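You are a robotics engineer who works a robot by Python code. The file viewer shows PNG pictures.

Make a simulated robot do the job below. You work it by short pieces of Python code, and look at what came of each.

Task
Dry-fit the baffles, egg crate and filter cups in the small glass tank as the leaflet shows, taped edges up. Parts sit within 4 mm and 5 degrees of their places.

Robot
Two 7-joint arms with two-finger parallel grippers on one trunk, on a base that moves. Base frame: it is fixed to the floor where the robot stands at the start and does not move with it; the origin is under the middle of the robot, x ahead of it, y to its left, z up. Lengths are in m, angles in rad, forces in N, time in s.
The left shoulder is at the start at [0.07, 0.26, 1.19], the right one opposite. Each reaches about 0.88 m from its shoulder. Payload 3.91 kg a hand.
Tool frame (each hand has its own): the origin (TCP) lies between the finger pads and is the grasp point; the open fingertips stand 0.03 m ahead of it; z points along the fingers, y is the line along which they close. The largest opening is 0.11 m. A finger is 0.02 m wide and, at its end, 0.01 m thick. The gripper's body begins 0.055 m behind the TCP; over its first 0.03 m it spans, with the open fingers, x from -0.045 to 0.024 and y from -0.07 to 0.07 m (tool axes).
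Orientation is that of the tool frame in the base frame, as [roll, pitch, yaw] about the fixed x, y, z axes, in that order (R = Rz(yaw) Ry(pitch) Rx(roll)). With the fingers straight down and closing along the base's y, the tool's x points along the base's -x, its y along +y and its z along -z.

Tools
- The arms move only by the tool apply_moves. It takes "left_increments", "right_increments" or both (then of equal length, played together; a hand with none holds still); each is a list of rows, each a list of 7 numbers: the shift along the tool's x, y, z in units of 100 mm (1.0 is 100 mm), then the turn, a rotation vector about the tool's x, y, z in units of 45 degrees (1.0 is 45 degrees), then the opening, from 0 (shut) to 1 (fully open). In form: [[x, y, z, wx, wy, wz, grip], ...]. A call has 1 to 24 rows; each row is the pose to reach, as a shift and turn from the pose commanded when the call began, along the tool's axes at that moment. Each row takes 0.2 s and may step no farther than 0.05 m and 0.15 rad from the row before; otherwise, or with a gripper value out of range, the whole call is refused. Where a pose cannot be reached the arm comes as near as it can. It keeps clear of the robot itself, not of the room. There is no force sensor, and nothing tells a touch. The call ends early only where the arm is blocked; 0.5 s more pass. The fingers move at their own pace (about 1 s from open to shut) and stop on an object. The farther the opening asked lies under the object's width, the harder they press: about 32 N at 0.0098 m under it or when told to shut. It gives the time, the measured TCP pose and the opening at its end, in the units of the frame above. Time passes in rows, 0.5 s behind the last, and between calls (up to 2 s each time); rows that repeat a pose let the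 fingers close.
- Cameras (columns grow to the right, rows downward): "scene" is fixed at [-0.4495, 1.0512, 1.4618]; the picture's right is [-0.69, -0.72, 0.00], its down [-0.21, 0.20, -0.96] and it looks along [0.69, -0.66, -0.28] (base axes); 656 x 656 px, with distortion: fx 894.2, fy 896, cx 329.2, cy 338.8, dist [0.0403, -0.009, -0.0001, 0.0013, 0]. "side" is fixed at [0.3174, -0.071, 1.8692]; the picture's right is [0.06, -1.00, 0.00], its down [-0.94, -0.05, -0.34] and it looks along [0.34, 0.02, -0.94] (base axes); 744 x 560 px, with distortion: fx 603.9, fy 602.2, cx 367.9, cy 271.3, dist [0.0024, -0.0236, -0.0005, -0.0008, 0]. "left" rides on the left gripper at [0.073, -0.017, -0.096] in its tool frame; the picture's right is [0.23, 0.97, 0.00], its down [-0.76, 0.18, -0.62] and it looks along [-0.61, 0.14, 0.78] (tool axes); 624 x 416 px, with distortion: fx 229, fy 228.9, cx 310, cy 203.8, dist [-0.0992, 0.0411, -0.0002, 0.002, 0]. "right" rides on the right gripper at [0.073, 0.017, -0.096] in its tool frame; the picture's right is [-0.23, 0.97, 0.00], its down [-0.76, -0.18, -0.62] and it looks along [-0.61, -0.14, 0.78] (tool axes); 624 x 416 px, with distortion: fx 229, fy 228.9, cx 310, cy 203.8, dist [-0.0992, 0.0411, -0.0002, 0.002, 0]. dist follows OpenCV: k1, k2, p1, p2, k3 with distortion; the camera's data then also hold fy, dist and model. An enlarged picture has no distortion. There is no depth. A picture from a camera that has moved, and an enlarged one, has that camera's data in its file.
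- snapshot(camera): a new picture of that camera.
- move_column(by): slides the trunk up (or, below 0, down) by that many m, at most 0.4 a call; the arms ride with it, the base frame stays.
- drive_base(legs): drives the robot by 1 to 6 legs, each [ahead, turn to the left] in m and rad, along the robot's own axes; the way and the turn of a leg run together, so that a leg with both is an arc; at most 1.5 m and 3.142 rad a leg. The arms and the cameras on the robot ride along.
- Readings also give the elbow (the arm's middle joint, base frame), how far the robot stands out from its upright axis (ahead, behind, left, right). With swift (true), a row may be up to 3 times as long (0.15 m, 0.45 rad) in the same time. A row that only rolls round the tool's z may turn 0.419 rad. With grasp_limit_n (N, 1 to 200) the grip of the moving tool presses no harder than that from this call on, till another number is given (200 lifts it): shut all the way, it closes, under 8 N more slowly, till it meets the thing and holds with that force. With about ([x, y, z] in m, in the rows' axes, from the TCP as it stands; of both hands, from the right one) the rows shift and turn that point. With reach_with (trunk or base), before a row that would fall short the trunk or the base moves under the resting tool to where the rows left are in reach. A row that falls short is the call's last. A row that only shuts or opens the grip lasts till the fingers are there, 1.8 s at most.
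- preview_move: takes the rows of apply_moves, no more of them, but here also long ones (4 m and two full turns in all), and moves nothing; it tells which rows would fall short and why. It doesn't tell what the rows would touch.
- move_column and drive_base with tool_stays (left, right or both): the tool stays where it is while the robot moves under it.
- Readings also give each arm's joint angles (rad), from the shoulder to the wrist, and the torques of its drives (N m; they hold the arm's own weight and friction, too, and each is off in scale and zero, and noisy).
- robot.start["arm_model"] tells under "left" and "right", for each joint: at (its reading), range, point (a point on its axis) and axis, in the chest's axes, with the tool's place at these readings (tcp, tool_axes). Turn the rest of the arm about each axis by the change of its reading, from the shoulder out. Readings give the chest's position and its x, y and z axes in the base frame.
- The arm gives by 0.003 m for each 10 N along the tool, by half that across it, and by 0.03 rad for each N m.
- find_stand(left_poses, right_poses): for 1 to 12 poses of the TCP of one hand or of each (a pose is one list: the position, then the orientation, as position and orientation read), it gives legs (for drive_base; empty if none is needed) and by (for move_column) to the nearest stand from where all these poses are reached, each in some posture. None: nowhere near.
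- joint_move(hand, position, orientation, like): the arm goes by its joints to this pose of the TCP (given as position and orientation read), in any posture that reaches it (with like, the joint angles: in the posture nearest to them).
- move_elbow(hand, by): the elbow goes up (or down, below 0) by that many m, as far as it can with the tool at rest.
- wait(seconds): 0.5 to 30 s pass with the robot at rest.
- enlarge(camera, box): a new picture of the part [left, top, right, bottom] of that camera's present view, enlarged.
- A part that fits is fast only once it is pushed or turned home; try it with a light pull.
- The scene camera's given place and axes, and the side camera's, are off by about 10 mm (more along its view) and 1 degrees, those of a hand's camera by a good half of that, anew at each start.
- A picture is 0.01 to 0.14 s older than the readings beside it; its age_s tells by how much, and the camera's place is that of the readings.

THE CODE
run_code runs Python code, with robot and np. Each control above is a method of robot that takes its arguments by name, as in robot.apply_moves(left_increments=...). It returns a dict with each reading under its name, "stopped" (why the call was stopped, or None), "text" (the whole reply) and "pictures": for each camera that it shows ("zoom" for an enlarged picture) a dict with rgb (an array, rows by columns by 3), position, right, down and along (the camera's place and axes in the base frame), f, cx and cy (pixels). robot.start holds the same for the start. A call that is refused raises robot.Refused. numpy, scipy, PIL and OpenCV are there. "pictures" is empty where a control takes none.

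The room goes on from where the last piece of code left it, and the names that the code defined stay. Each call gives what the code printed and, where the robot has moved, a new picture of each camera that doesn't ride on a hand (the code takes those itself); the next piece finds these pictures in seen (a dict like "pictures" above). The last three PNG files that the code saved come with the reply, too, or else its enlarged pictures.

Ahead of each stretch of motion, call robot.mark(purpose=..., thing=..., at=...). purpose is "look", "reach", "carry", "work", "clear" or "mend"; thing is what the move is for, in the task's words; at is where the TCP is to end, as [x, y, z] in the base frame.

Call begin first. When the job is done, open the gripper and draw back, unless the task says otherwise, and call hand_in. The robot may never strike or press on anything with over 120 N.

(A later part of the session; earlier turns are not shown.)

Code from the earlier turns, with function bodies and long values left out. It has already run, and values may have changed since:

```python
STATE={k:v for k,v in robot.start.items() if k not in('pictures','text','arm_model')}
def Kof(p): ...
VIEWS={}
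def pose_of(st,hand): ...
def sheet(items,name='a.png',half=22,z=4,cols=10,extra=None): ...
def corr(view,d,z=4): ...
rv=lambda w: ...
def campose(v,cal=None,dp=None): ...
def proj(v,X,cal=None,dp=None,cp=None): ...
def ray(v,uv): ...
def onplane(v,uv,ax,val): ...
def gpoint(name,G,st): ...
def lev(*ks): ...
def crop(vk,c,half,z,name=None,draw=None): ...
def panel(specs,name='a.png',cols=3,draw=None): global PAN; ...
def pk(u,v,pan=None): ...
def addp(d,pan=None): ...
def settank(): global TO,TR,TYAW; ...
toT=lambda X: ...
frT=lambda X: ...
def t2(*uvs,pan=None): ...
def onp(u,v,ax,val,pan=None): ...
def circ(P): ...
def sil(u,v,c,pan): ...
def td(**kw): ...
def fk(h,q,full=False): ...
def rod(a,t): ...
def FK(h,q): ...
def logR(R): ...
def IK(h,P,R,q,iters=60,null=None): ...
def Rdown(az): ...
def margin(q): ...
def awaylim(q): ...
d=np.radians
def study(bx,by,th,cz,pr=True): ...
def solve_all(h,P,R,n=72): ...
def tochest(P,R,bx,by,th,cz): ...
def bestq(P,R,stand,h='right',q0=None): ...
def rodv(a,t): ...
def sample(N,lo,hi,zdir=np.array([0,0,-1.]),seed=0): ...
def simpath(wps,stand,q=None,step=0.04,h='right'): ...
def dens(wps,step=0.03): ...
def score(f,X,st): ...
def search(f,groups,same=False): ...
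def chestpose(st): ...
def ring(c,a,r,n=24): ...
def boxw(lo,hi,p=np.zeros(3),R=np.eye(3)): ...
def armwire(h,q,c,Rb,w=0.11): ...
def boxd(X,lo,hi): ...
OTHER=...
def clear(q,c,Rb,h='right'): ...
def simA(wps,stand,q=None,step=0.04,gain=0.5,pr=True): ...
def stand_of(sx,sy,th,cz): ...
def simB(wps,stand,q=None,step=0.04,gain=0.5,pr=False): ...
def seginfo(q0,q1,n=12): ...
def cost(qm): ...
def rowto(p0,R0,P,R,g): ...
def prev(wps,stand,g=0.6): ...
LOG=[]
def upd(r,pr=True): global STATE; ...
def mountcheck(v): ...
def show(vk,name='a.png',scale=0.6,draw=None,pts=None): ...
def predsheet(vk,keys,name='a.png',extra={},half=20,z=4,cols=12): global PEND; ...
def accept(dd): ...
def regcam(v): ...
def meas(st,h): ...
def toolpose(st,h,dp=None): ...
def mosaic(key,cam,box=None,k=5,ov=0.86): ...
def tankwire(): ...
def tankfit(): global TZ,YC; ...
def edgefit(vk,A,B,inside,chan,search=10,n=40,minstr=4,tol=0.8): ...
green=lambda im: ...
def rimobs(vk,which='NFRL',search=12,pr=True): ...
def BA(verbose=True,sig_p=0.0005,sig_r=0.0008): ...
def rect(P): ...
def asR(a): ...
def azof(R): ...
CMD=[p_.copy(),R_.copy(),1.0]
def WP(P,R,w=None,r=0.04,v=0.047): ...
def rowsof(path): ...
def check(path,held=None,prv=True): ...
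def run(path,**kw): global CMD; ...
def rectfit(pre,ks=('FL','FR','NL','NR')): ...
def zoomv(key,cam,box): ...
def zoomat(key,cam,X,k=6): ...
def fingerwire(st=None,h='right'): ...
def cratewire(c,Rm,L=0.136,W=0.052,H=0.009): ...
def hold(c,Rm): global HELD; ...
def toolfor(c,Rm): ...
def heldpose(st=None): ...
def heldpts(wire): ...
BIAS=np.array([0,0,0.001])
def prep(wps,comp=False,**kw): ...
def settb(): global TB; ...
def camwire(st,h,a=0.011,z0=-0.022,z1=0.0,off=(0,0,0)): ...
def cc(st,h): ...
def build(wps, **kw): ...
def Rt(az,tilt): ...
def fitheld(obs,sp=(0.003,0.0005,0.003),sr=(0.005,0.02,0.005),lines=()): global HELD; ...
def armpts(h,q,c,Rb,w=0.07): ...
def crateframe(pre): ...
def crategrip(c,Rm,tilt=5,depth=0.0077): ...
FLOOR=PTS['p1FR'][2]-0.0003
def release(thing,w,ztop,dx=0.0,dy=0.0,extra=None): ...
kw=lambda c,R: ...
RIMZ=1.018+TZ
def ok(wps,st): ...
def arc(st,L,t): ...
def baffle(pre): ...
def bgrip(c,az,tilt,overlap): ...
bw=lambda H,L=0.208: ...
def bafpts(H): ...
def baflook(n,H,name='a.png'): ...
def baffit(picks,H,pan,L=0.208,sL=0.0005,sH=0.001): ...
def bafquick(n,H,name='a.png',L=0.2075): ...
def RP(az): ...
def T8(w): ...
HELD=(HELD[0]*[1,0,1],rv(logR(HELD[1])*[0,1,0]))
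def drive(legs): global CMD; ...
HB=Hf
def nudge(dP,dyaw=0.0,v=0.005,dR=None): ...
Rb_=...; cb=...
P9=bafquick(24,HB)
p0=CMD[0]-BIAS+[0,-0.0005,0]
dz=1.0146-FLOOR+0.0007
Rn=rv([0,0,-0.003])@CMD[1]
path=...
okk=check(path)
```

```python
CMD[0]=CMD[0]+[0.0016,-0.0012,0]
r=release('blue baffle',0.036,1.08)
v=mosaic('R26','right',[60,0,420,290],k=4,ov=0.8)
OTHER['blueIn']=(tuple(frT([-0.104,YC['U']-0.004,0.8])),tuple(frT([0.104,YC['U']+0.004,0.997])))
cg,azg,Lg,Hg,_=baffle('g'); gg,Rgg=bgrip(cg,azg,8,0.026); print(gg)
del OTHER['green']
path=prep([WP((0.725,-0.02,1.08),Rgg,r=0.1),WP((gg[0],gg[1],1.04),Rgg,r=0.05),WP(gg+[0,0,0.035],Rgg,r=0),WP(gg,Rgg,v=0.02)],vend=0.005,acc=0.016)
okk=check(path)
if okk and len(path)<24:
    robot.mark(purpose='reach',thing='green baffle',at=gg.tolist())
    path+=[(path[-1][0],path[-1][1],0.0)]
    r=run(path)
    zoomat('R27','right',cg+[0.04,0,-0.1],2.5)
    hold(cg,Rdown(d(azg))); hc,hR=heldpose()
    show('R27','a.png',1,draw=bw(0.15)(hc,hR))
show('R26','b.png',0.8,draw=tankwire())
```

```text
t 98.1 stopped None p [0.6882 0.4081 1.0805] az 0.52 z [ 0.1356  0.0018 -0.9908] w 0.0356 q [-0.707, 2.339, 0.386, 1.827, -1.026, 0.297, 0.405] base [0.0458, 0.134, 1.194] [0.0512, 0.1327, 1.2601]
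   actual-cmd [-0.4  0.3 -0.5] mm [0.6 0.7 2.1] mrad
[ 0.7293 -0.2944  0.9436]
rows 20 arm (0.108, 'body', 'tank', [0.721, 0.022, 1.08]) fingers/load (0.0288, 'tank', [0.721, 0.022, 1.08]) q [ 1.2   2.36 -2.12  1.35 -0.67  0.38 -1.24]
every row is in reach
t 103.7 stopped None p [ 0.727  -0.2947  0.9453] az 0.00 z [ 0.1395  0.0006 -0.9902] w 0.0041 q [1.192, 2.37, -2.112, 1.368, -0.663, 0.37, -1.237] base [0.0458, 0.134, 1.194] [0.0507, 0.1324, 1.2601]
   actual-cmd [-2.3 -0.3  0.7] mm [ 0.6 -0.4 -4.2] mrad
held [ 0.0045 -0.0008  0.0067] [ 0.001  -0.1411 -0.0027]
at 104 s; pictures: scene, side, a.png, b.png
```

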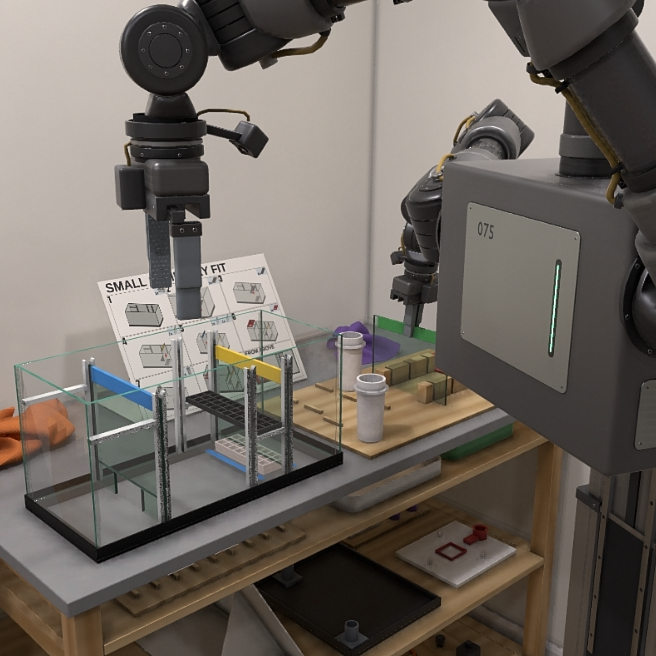

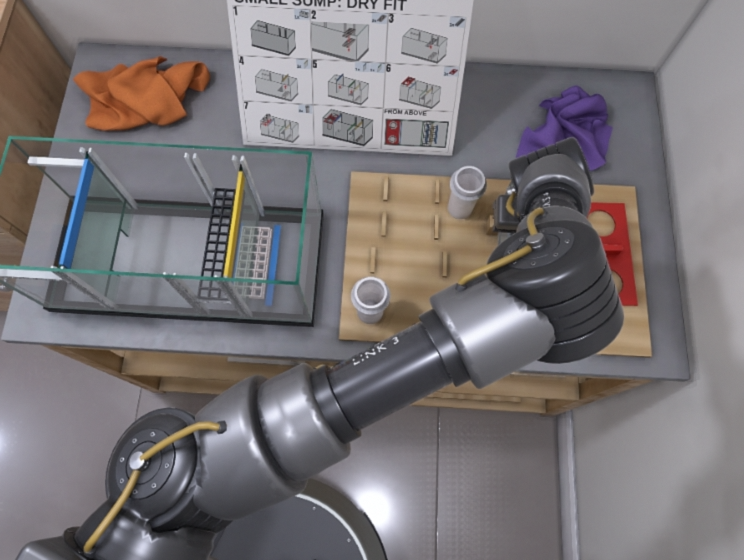

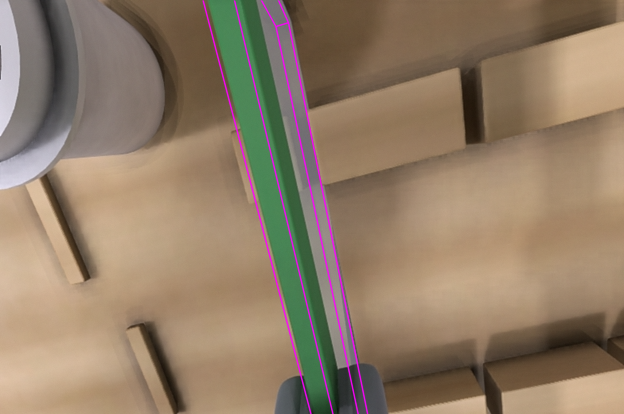

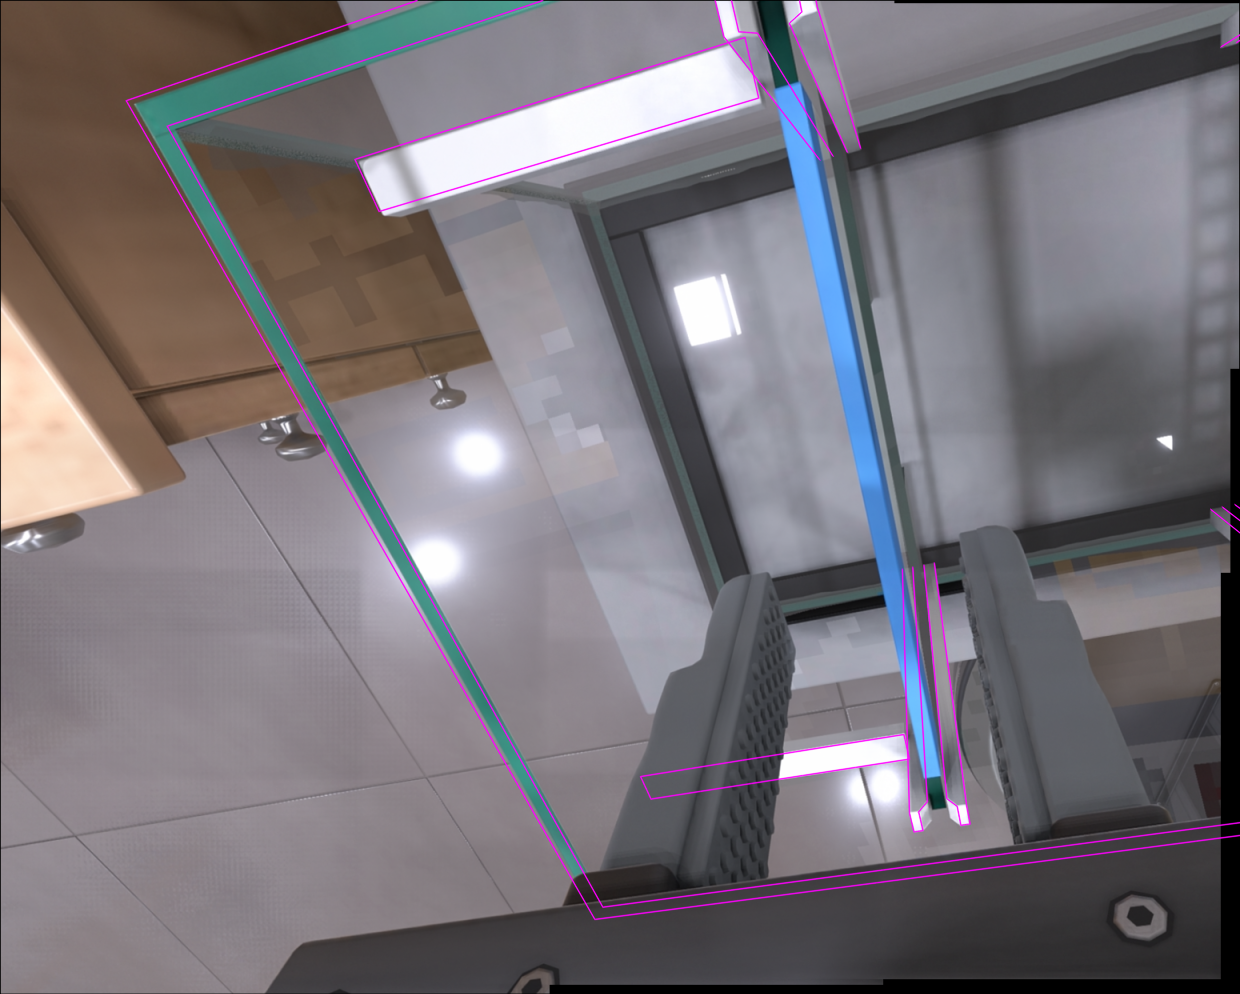

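```python
HELD=(HELD[0]*[1,0,1],rv(logR(HELD[1])*[0,1,0])); HB=0.150
Pgh,Rg_=toolfor(frT([0,YC['G'],RIMZ+0.007+HB]),Rdown(TYAW)); Pgf,_=toolfor(frT([0,YC['G'],FLOOR+HB]),Rdown(TYAW)); print(Pgh,Pgf)
p0=CMD[0]-BIAS; zc=Pgh[2]+0.022
path=prep([WP(p0+[0,0,0.04],CMD[1],v=0.022,r=0.01),WP((p0[0],p0[1],1.16),Rg_,r=0.05),WP((0.735,-0.04,zc),Rg_,r=0.1),WP((Pgh[0],Pgh[1],zc),Rg_,r=0.018),WP(Pgh,Rg_,v=0.012)],v0=0.008,vend=0.005,acc=0.016)
okk=check(path,bafpts(HB))
if okk and len(path)<=24:
    robot.mark(purpose='carry',thing='green baffle',at=Pgf.tolist())
    r=run(path); hc,hR=heldpose(); print(toT(hc+HB*hR[:,2]),YC['G'],azof(hR),hR[:,2])
    P10=baflook(28,HB)
```

```text
[0.6885 0.2393 1.183 ] [0.6885 0.2393 0.9474]
rows 21 arm (0.124, 'body', 'cupF', [0.729, -0.294, 0.96]) fingers/load (0.0081, 'tank', [0.688, 0.239, 1.184]) q [ 0.04  2.4  -0.24  2.13 -0.97  0.45  0.24]
every row is in reach
t 109.2 stopped None p [0.6902 0.2404 1.1835] az -0.00 z [ 0.1376  0.0016 -0.9905] w 0.0041 q [0.066, 2.278, -0.119, 2.121, -1.164, 0.433, 0.218] base [0.0458, 0.134, 1.194] [0.0523, 0.1333, 1.2588]
   actual-cmd [ 1.7  1.1 -0.5] mm [ 1.6  3.1 -4.7] mrad
[ 0.0013 -0.0448  1.0274] -0.046058977130246676 0.012829274919406249 [-0.0031  0.0016 -1.    ]
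at 109 s; pictures: scene, side, a.png
```

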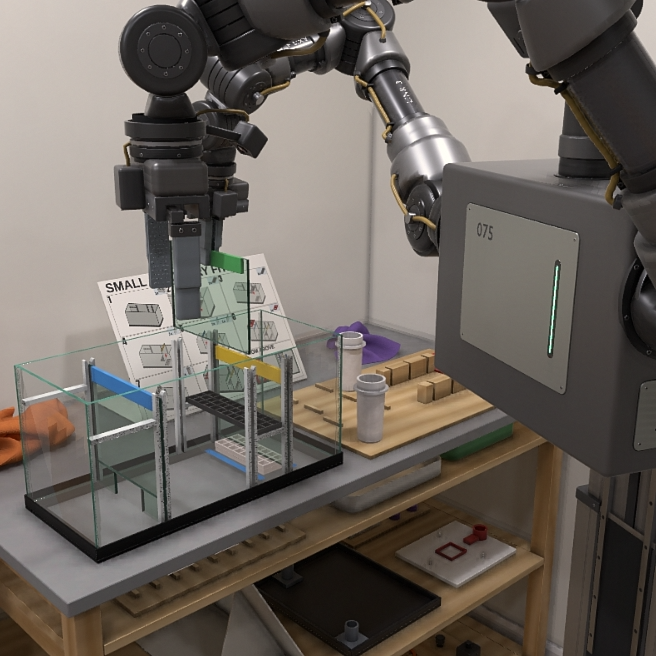

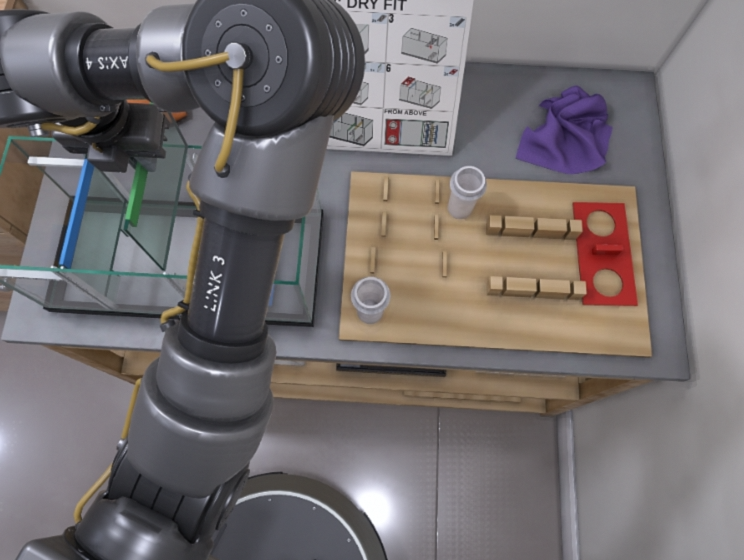

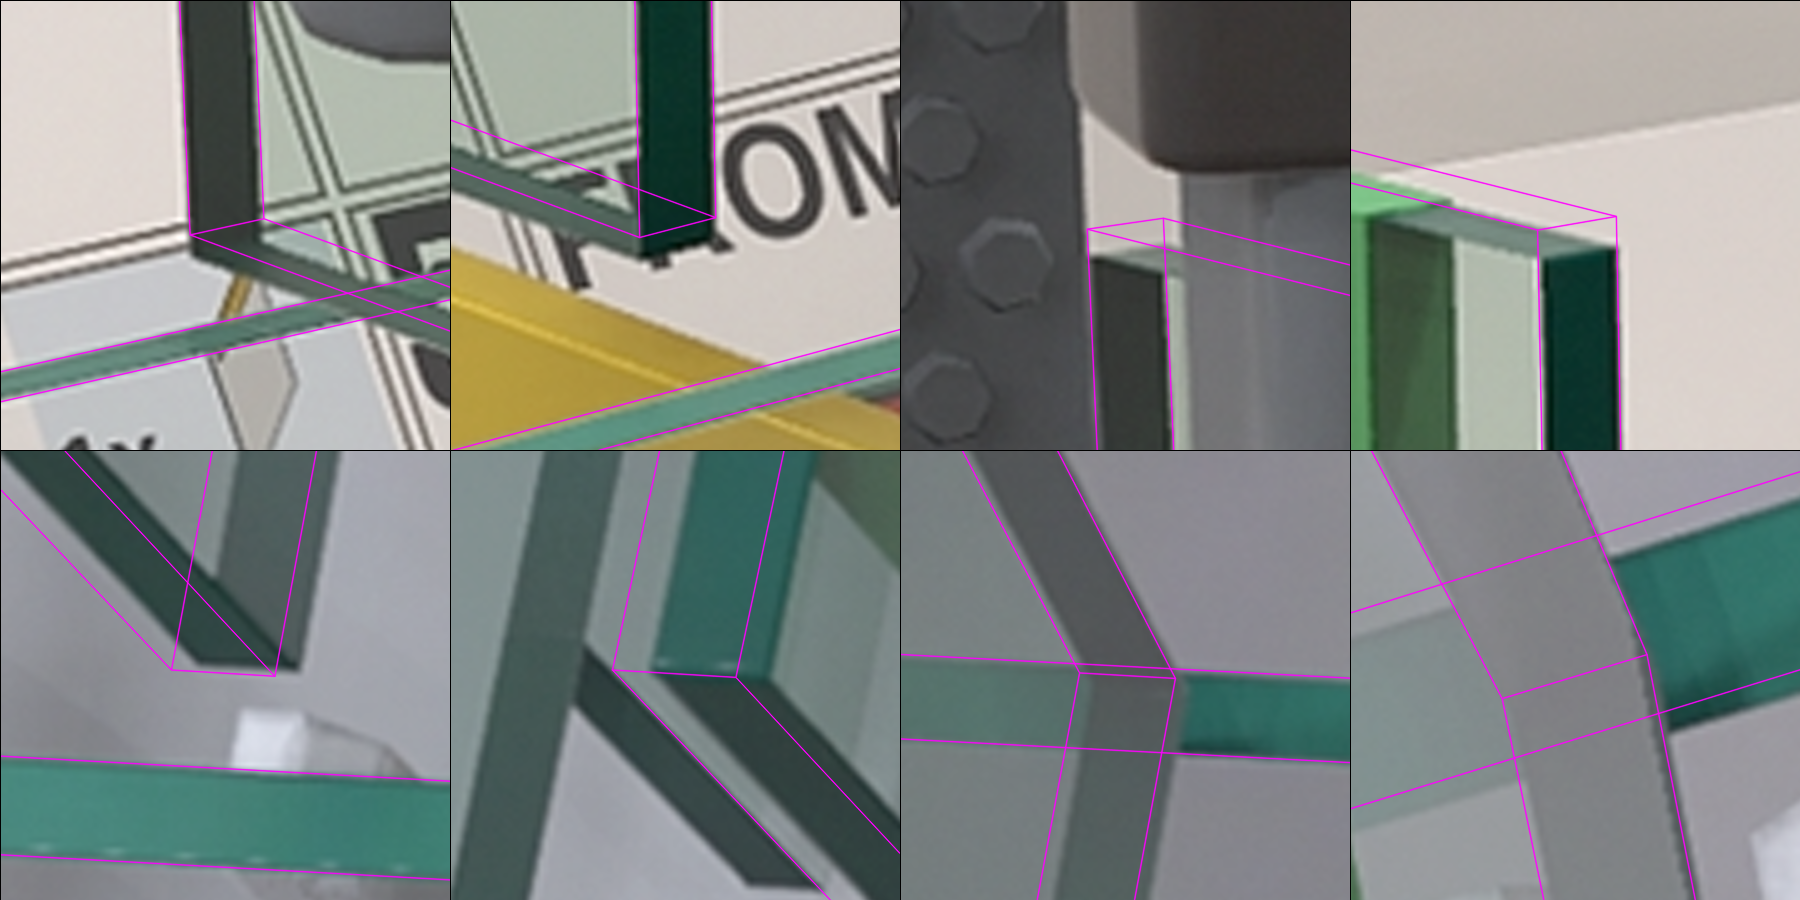

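```python
cb,Rb_,Lf,Hf=baffit([(1,-1,0,193,257),(1,1,0,263,238),(-1,-1,0,641,261),(-1,1,0,715,242),(1,-1,1,1089,255),(-1,-1,1,1541,262),(-1,1,1,1617,248),(-1,-1,0,198,664),(-1,1,0,300,671),(-1,-1,1,651,671),(-1,1,1,771,679),(1,-1,0,1091,676),(1,1,0,1186,682)],HB,P10,L=0.2075,sL=0.0002)
print(YC['G'],RIMZ)
```

```text
res [-0.8 -0.4 -0.1  0.1 -0.5 -0.1 -0.1 -0.3 -0.   0.  -0.2 -0.1  0.3 -0.1  0.  -0.   0.3 -0.2 -0.4  0.3  0.3  0.1  0.2  0.5  0.4  0.4] L 0.2076 H 0.1498 rot [ 0.0018  0.0017 -0.0027]
NB [-0.1018 -0.0449  1.0261]
FB [ 0.1057 -0.0455  1.0258]
NT [-0.1016 -0.0452  1.1759]
FT [ 0.106  -0.0457  1.1756]
-0.046058977130246676 1.0199338136097436
at 109 s; pictures: none, as the robot has not moved
```

```python
hold(cb,Rb_); HB=Hf
p0=CMD[0]-BIAS; Rn=rv([0,0,0.002])@CMD[1]; dxy=np.array([-0.0018,-0.0008,0])
path=[(p0+BIAS+dxy*f+[0,0,-z],Rn,CMD[2]) for f,z in((0.7,0.0007),(1,0.002),(1,0.004),(1,0.008),(1,0.011))]
r=run(path)
P9=bafquick(29,HB); print(STATE['right_joint torques'],LOG[-2]['right_joint torques'])
```

```text
held [0.0053 0.0003 0.0087] [ 0.0007 -0.1405 -0.0006]
t 110.6 stopped None p [0.6865 0.2399 1.1754] az 0.11 z [ 0.1276  0.0018 -0.9918] w 0.0048 q [0.063, 2.262, -0.122, 2.136, -1.159, 0.421, 0.232] base [0.0458, 0.134, 1.194] [0.0498, 0.1312, 1.2593]
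   actual-cmd [-0.2  1.4  2.4] mm [ 1.5 13.1 -4.7] mrad
model [-0.1067 -0.0452  1.019 ] [ 0.1008 -0.0456  1.0164]
[8.58, 9.45, 7.11, -2.08, 0.35, 0.0, -0.01] [11.21, 11.21, 9.5, -2.41, 0.08, -0.08, -0.01]
at 111 s; pictures: scene, side, a.png
```

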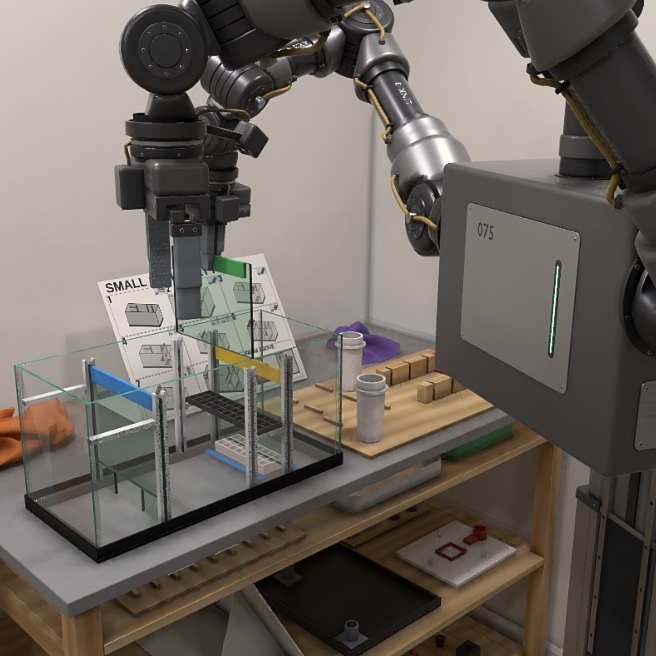

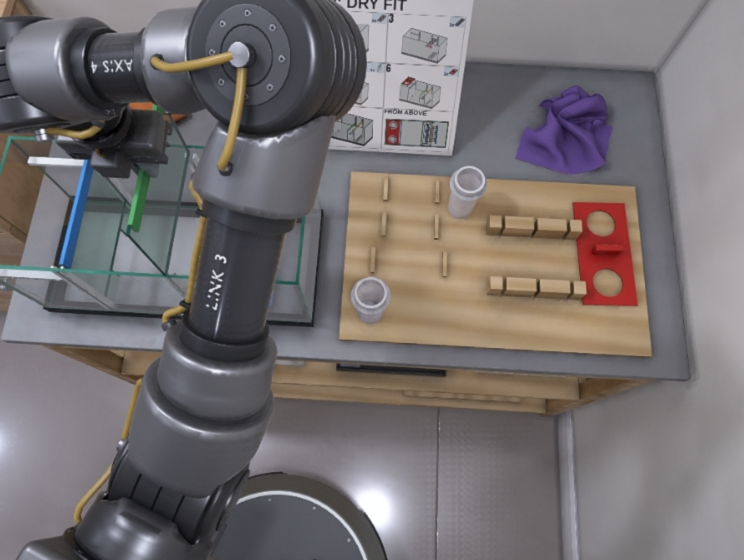

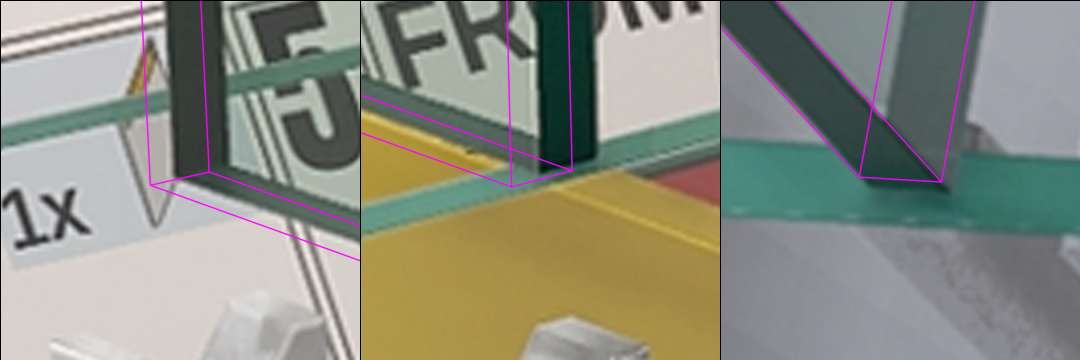

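```python
robot.mark(purpose='mend',thing='green baffle (its corner touched the rim)',at=(CMD[0]-BIAS+[0.001,0,0.009]).tolist())
r=run(nudge([0.001,0,0.009]))
P10=baflook(30,HB)
```

```text
t 111.4 stopped None p [0.6869 0.238  1.1826] az 0.17 z [ 0.1395  0.002  -0.9902] w 0.0045 q [0.073, 2.276, -0.12, 2.133, -1.166, 0.429, 0.227] base [0.0458, 0.134, 1.194] [0.0501, 0.1315, 1.2591]
   actual-cmd [-0.8 -0.5  0.6] mm [ 1.6  1.1 -3.7] mrad
at 111 s; pictures: scene, side, a.png
```

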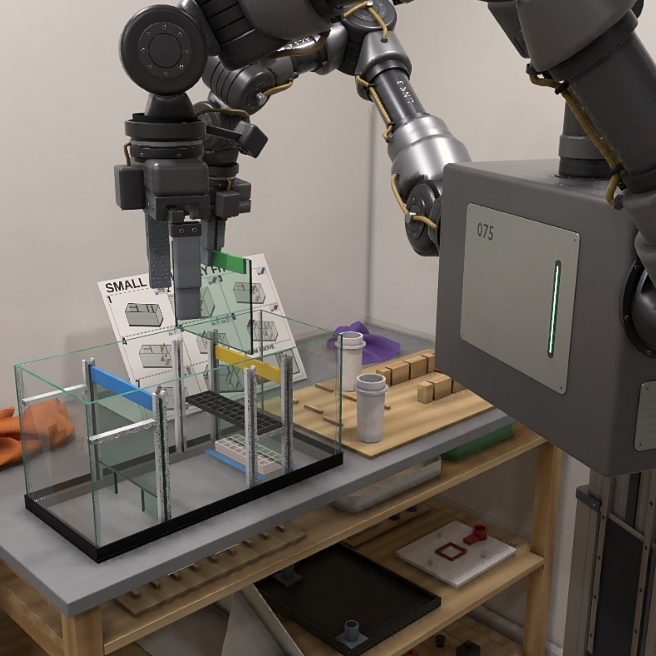

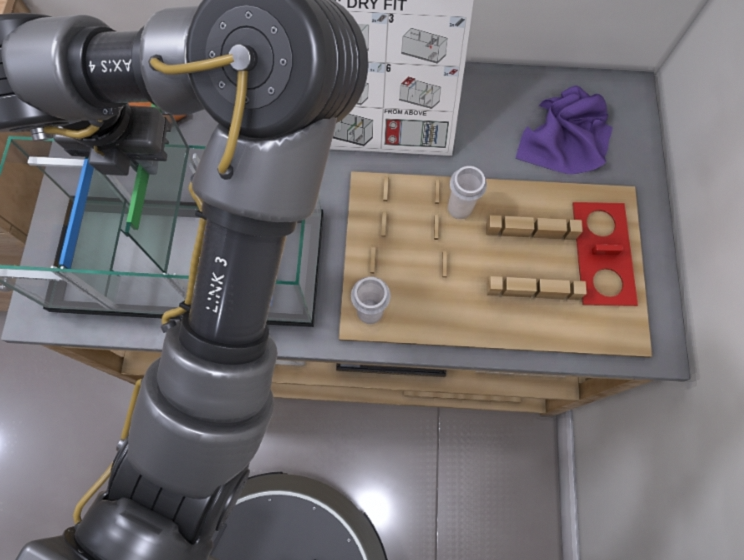

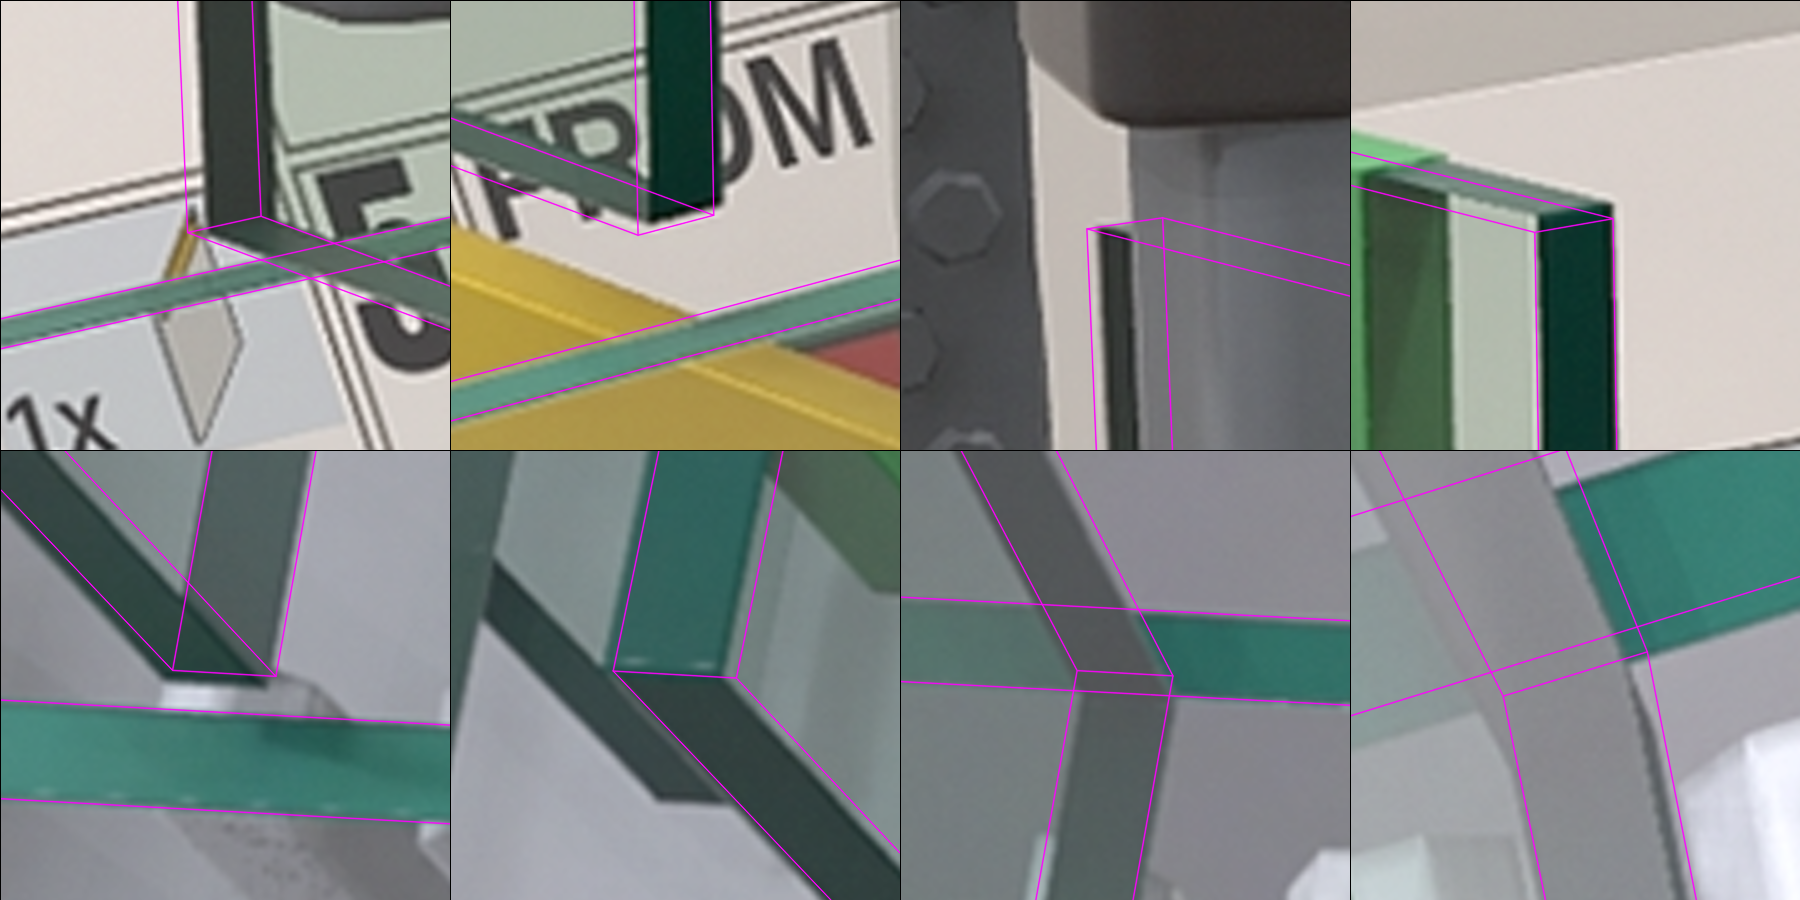

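```python
cb,Rb_,Lf,Hf=baffit([(1,-1,0,205,234),(1,1,0,277,218),(-1,-1,0,648,224),(-1,1,0,724,205),(1,-1,1,1099,229),(-1,-1,1,1537,216),(-1,1,1,1613,203),(-1,-1,0,165,680),(-1,1,0,267,687),(-1,-1,1,607,669),(-1,1,1,725,676),(1,-1,0,1078,686),(1,1,0,1173,692)],HB,P10,L=0.2075,sL=0.0002,sH=0.0002)
for s in LOG[-4:]: print(s['time_s'],s['chest position'],s['chest axes'][2],s['right_joint angles'])
```

```text
res [-0.4 -0.1 -0.1 -0.1 -0.2 -0.1 -0.3 -0.3 -0.3 -0.3  0.1  0.2  0.5  0.1 -0.1 -0.1  0.2 -0.3 -0.6 -0.   0.4  0.   0.2  0.5  0.3  0.4] L 0.2076 H 0.1498 rot [ 0.0021  0.0039 -0.0025]
NB [-0.1054 -0.0472  1.0258]
FB [ 0.1022 -0.0477  1.025 ]
NT [-0.1048 -0.0475  1.1756]
FT [ 0.1028 -0.048   1.1748]
103.7 [0.0507, 0.1324, 1.2601] [0.0, 0.0, 1.0] [1.192, 2.37, -2.112, 1.368, -0.663, 0.37, -1.237]
109.2 [0.0523, 0.1333, 1.2588] [0.0008, 0.0001, 1.0] [0.066, 2.278, -0.119, 2.121, -1.164, 0.433, 0.218]
110.6 [0.0498, 0.1312, 1.2593] [0.0002, -0.0001, 1.0] [0.063, 2.262, -0.122, 2.136, -1.159, 0.421, 0.232]
111.4 [0.0501, 0.1315, 1.2591] [0.0005, 0.0001, 1.0] [0.073, 2.276, -0.12, 2.133, -1.166, 0.429, 0.227]
at 111 s; pictures: none, as the robot has not moved
```

```python
hold(cb,Rb_)
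robot.mark(purpose='carry',thing='green baffle',at=Pgf.tolist())
r=run(nudge([0.0012,0.0013,-0.0028],dR=[-0.001,-0.003,0.001],v=0.002))
P9=bafquick(31,HB)
```

```text
held [0.0057 0.0007 0.0089] [ 0.0014 -0.1445  0.001 ]
t 112.3 stopped None p [0.6895 0.2379 1.1785] az 0.17 z [ 0.1395  0.002  -0.9902] w 0.0045 q [0.065, 2.271, -0.12, 2.129, -1.162, 0.422, 0.227] base [0.0458, 0.134, 1.194] [0.0523, 0.1324, 1.2585]
   actual-cmd [ 0.6 -1.9 -0.7] mm [ 2.6  4.1 -4.7] mrad
model [-0.1019 -0.0474  1.0211] [ 0.1056 -0.048   1.0202]
at 112 s; pictures: scene, side, a.png
```

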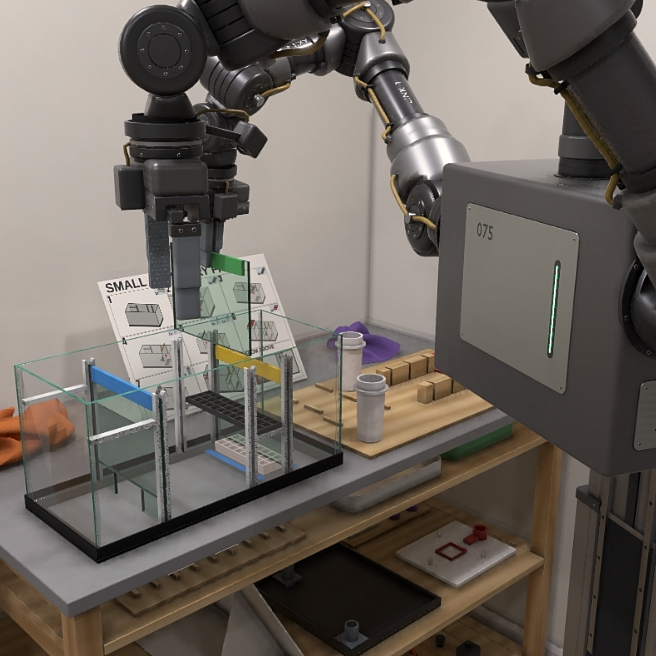

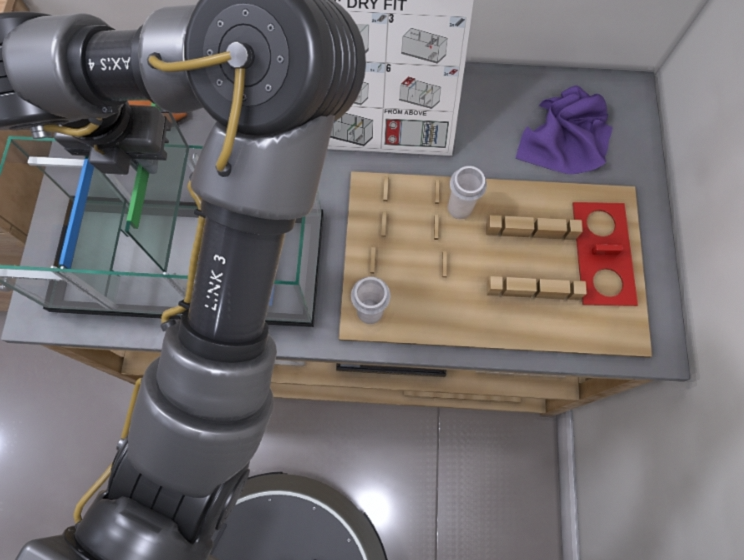

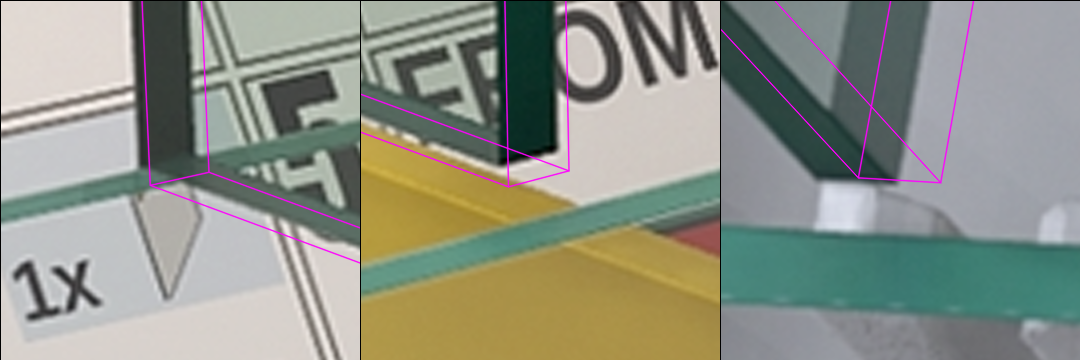

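```python
cb,Rb_,Lf,Hf=baffit([(1,-1,0,139,171),(1,1,0,195,157),(-1,-1,0,498,166),(-1,1,0,558,150),(-1,-1,0,815,179),(-1,1,0,897,183)],HB,P9,L=0.2075,sL=0.0001,sH=0.0001)
print([ (k,VIEWS[k]['age_s']) for k in('C28','S28','C30','S30','C31','S31')])
for s in LOG[-5:]: print(s['time_s'],s['chest position'],s['chest axes'][2],s['left_position'])
```

```text
res [-0.4 -0.1  0.4  0.1 -0.5 -0.2 -0.3 -0.2  0.2  0.2  0.3  0.5] L 0.2075 H 0.1498 rot [ 0.0035  0.0067 -0.0032]
NB [-0.1029 -0.0457  1.0232]
FB [ 0.1046 -0.0464  1.0218]
NT [-0.1019 -0.0462  1.173 ]
FT [ 0.1056 -0.0469  1.1716]
[('C28', 0.101), ('S28', 0.114), ('C30', 0.112), ('S30', 0.125), ('C31', 0.079), ('S31', 0.092)]
103.7 [0.0507, 0.1324, 1.2601] [0.0, 0.0, 1.0] [0.2256, 0.6141, 1.2806]
109.2 [0.0523, 0.1333, 1.2588] [0.0008, 0.0001, 1.0] [0.2257, 0.6145, 1.2798]
110.6 [0.0498, 0.1312, 1.2593] [0.0002, -0.0001, 1.0] [0.2258, 0.6128, 1.2794]
111.4 [0.0501, 0.1315, 1.2591] [0.0005, 0.0001, 1.0] [0.2261, 0.6132, 1.2794]
112.3 [0.0523, 0.1324, 1.2585] [0.0008, 0.0001, 1.0] [0.2256, 0.6143, 1.2795]
at 112 s; pictures: none, as the robot has not moved
```

```python
NB=cb+Rb_@np.array([-0.10375,0,HB]); FB=cb+Rb_@np.array([0.10375,0,HB])
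sp=[('C31',NB,40,3),('S31',NB,40,3)]
for i in range(2):
    r=upd(robot.wait(seconds=0.7),False); print(STATE['time_s'],STATE['chest position'],STATE['right_position'],STATE['right_orientation'],STATE['right_joint angles'])
    zoomat(f'Cw{i}','scene',(NB+FB)/2,6); zoomat(f'Sw{i}','side',NB,6); sp+=[(f'Cw{i}',NB,40,3),(f'Sw{i}',NB,40,3)]
Pw_=panel(sp,'a.png',cols=6,draw=bw(HB,0.2075)(cb,Rb_))
```

```text
113.0 [0.0521, 0.1323, 1.2585] [0.6894, 0.2377, 1.1782] [-3.14, -0.14, 0.003] [0.066, 2.271, -0.122, 2.129, -1.162, 0.422, 0.227]
113.7 [0.0521, 0.1323, 1.2585] [0.6894, 0.2377, 1.1782] [-3.14, -0.14, 0.003] [0.066, 2.271, -0.122, 2.129, -1.162, 0.422, 0.227]
at 114 s; pictures: scene, side, a.png
```

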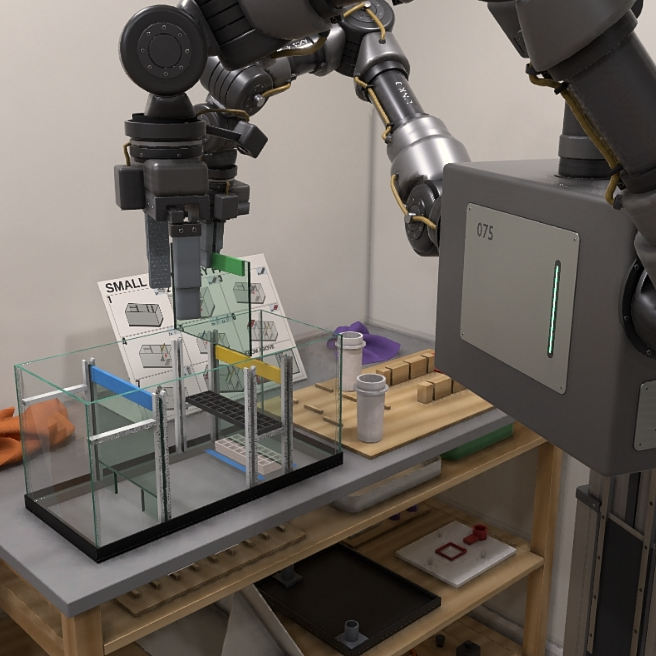

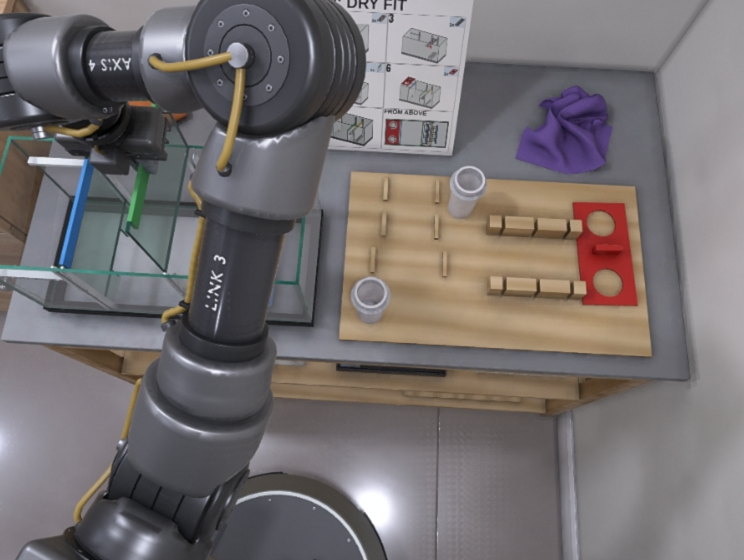

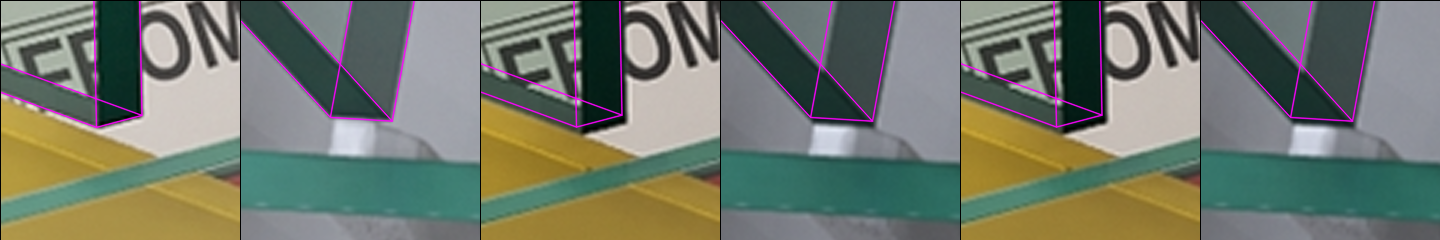

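```python
hold(cb+[-0.0003,0,-0.0004],Rb_)
r=run(nudge([-0.0001,0,-0.007],v=0.003))
P9=bafquick(32,HB); print(STATE['right_joint torques'],LOG[-2]['right_joint torques'])
```

```text
held [ 0.0051 -0.0011  0.0071] [ 0.0019 -0.1467  0.0016]
t 114.8 stopped None p [0.6889 0.2401 1.1728] az 0.17 z [ 0.1415  0.002  -0.9899] w 0.0045 q [0.058, 2.26, -0.124, 2.136, -1.157, 0.403, 0.234] base [0.0458, 0.134, 1.194] [0.0521, 0.1322, 1.2585]
   actual-cmd [0.1 0.3 0.6] mm [ 2.6  2.1 -4.7] mrad
model [-0.1034 -0.0433  1.0172] [ 0.1041 -0.044   1.0162]
[10.56, 10.36, 9.42, -2.6, 0.2, -0.22, -0.03] [10.76, 10.89, 9.69, -2.62, 0.16, -0.11, 0.0]
at 115 s; pictures: scene, side, a.png
```

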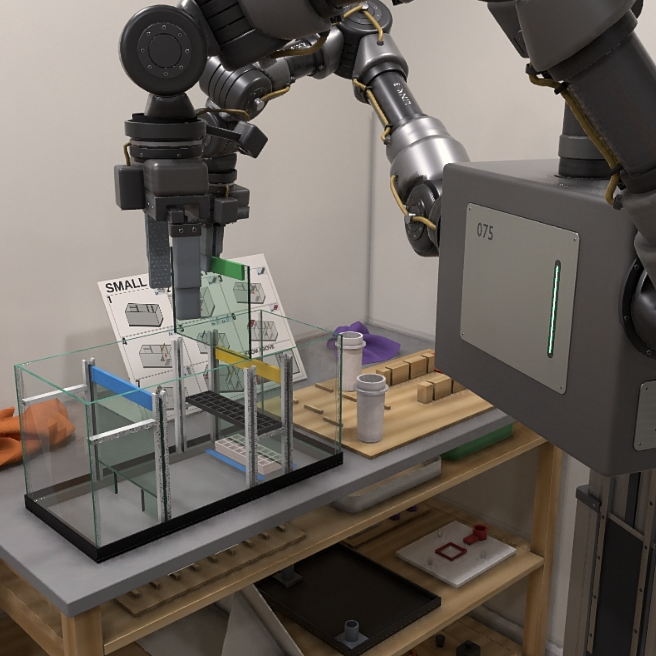

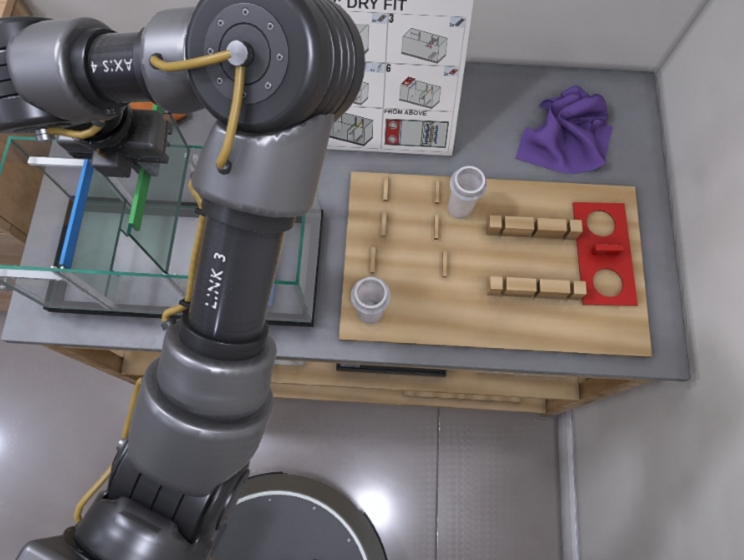

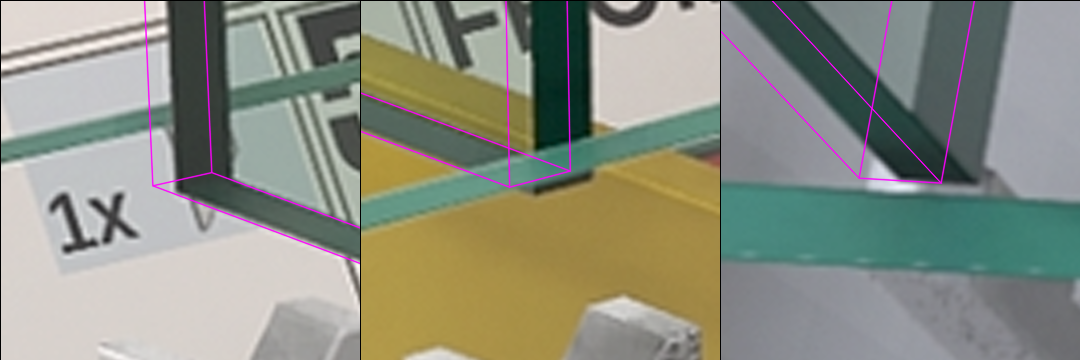

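```python
p0=CMD[0]-BIAS; dz=1.0157-FLOOR+0.0007; Rn=rv([-0.001,-0.003,0.002])@CMD[1]; o=np.array([-0.0009,0.0003,0])
path=prep([WP(p0+[0,0,-0.025],CMD[1],v=0.009,r=0),WP(p0+o+[0,0,-dz+0.012],Rn,v=0.025,r=0),WP(p0+o+[0,0,-dz],Rn,v=0.006)],v0=0.005,vend=0.003)
okk=check(path)
if okk:
    r=run(path); print(STATE['right_joint torques'])
    hc,hR=heldpose(); print(toT(hc),FLOOR+HB)
    tg=bw(HB,0.2075)(frT([0,YC['G'],FLOOR+HB]),Rdown(TYAW))
    zoomat('C33','scene',frT([0,YC['G'],0.87]),3.3)
    panel([('C33',frT([0,YC['G'],0.81]),(180,110),2),('C33',frT([0,YC['G'],0.93]),(180,110),2)],'a.png',draw=tg)
```

```text
rows 14 arm (0.024, 'body', 'yellowIn', [0.688, 0.24, 0.947]) fingers/load (0.0599, 'yellowIn', [0.688, 0.24, 1.01]) q [-0.55  1.97 -0.07  2.13 -0.88 -0.16  0.27]
every row is in reach
t 117.9 stopped None p [0.6891 0.2405 0.9478] az 0.52 z [ 0.1465 -0.0043 -0.9892] w 0.0045 q [-0.538, 1.927, -0.026, 2.122, -0.955, -0.166, 0.258] base [0.0458, 0.134, 1.194] [0.0512, 0.133, 1.2595]
   actual-cmd [1.2 0.4 0.7] mm [-3.5  0.  -1.8] mrad
[12.7, 9.67, 7.55, 1.14, 0.09, -0.12, 0.05]
[ 0.0013 -0.0438  0.9415] 0.9411742195715183
at 118 s; pictures: scene, side, a.png
```

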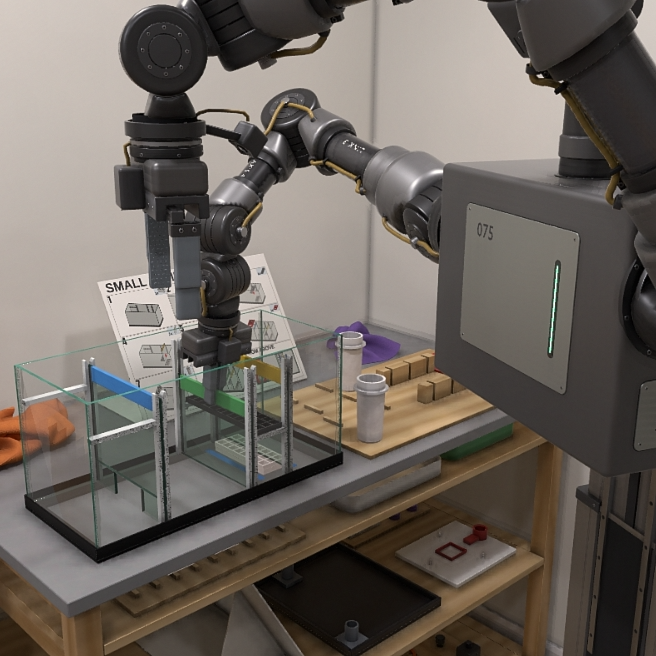

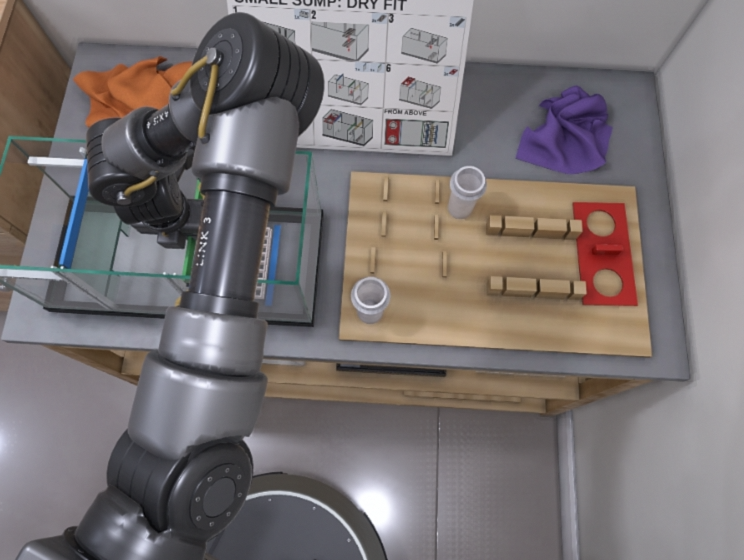

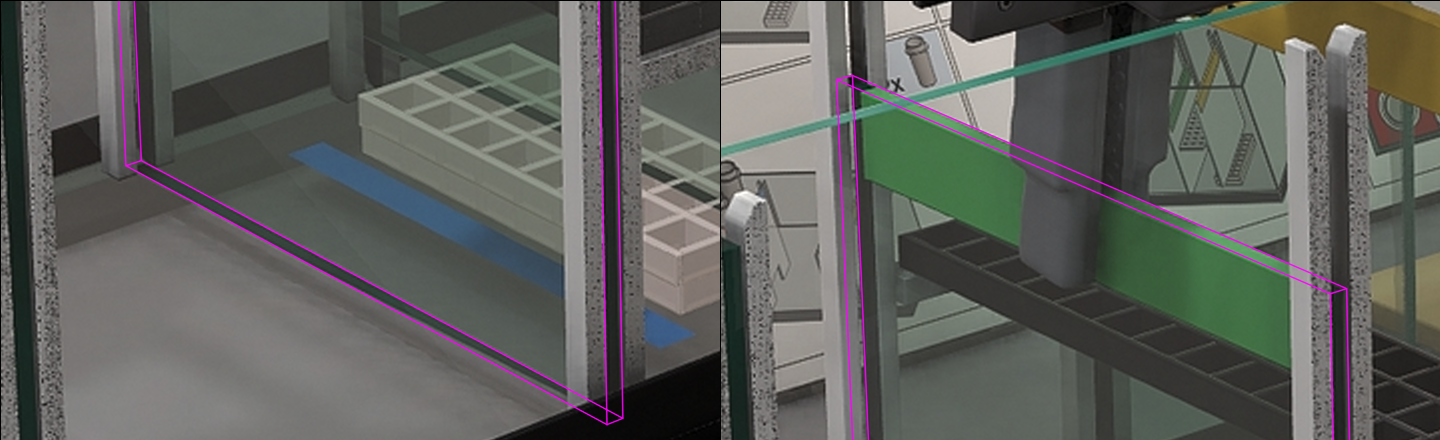

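```python
r=release('green baffle',0.034,1.08)
OTHER['greenIn']=(tuple(frT([-0.104,YC['G']-0.004,0.8])),tuple(frT([0.104,YC['G']+0.004,0.942])))
c_,Rb=chestpose(STATE); S2=(c_[0],c_[1],np.arctan2(Rb[1,0],Rb[0,0])); print(S2)
def prevm(segs):
    c,Rb=chestpose(STATE); p0,R0=pose_of(STATE,'right'); rows=[]
    for wps,stand in segs:
        for P,az in wps:
            Pc,Rc=tochest(P,asR(az),*stand); rows.append([float(x) for x in rowto(p0,R0,Rb@Pc+c,Rb@Rc,0.3)])
    s=robot.preview_move(right_increments=rows)['text']; return s.startswith('every row'),s
RPk=[((0.68,-0.25,1.05),-50),((0.759,-0.492,0.92),-88),((0.759,-0.492,0.825),-88),((0.759,-0.49,0.9),-88),((0.72,-0.33,1.0),-89),((0.63,-0.1,1.08),-90)]
RPl=[((0.72,0.3,1.08),-90),((0.693,0.469,1.08),-90),((0.693,0.469,1.0),-90),((0.693,0.469,1.08),-90),((0.75,0.1,1.08),-40),((0.833,-0.218,1.02),0),((0.833,-0.218,0.925),0)]
for L in(-0.26,-0.29,-0.32,-0.35):
    print(L,[(tt,'+' if prevm([(RPk,(*arc(S2,L,tt),1.26)),(RPl,(*S2,1.26))])[0] else '-') for tt in(-0.4,-0.3,-0.22,-0.14,-0.06)])
```

```text
t 120.4 stopped None p [0.6888 0.2409 1.0832] az 0.52 z [ 0.1465 -0.0043 -0.9892] w 0.0335 q [-0.084, 2.108, -0.154, 2.197, -1.103, 0.154, 0.29] base [0.0458, 0.134, 1.194] [0.0514, 0.1331, 1.2596]
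   actual-cmd [0.9 0.8 2.2] mm [-3.5  0.  -1.8] mrad
(np.float64(0.0514), np.float64(0.1331), np.float64(1.1956382867413393))
-0.26 [(-0.4, '-'), (-0.3, '-'), (-0.22, '-'), (-0.14, '+'), (-0.06, '-')]
-0.29 [(-0.4, '-'), (-0.3, '-'), (-0.22, '-'), (-0.14, '-'), (-0.06, '-')]
-0.32 [(-0.4, '-'), (-0.3, '-'), (-0.22, '-'), (-0.14, '-'), (-0.06, '-')]
-0.35 [(-0.4, '-'), (-0.3, '-'), (-0.22, '-'), (-0.14, '-'), (-0.06, '+')]
at 120 s; pictures: scene, side
```

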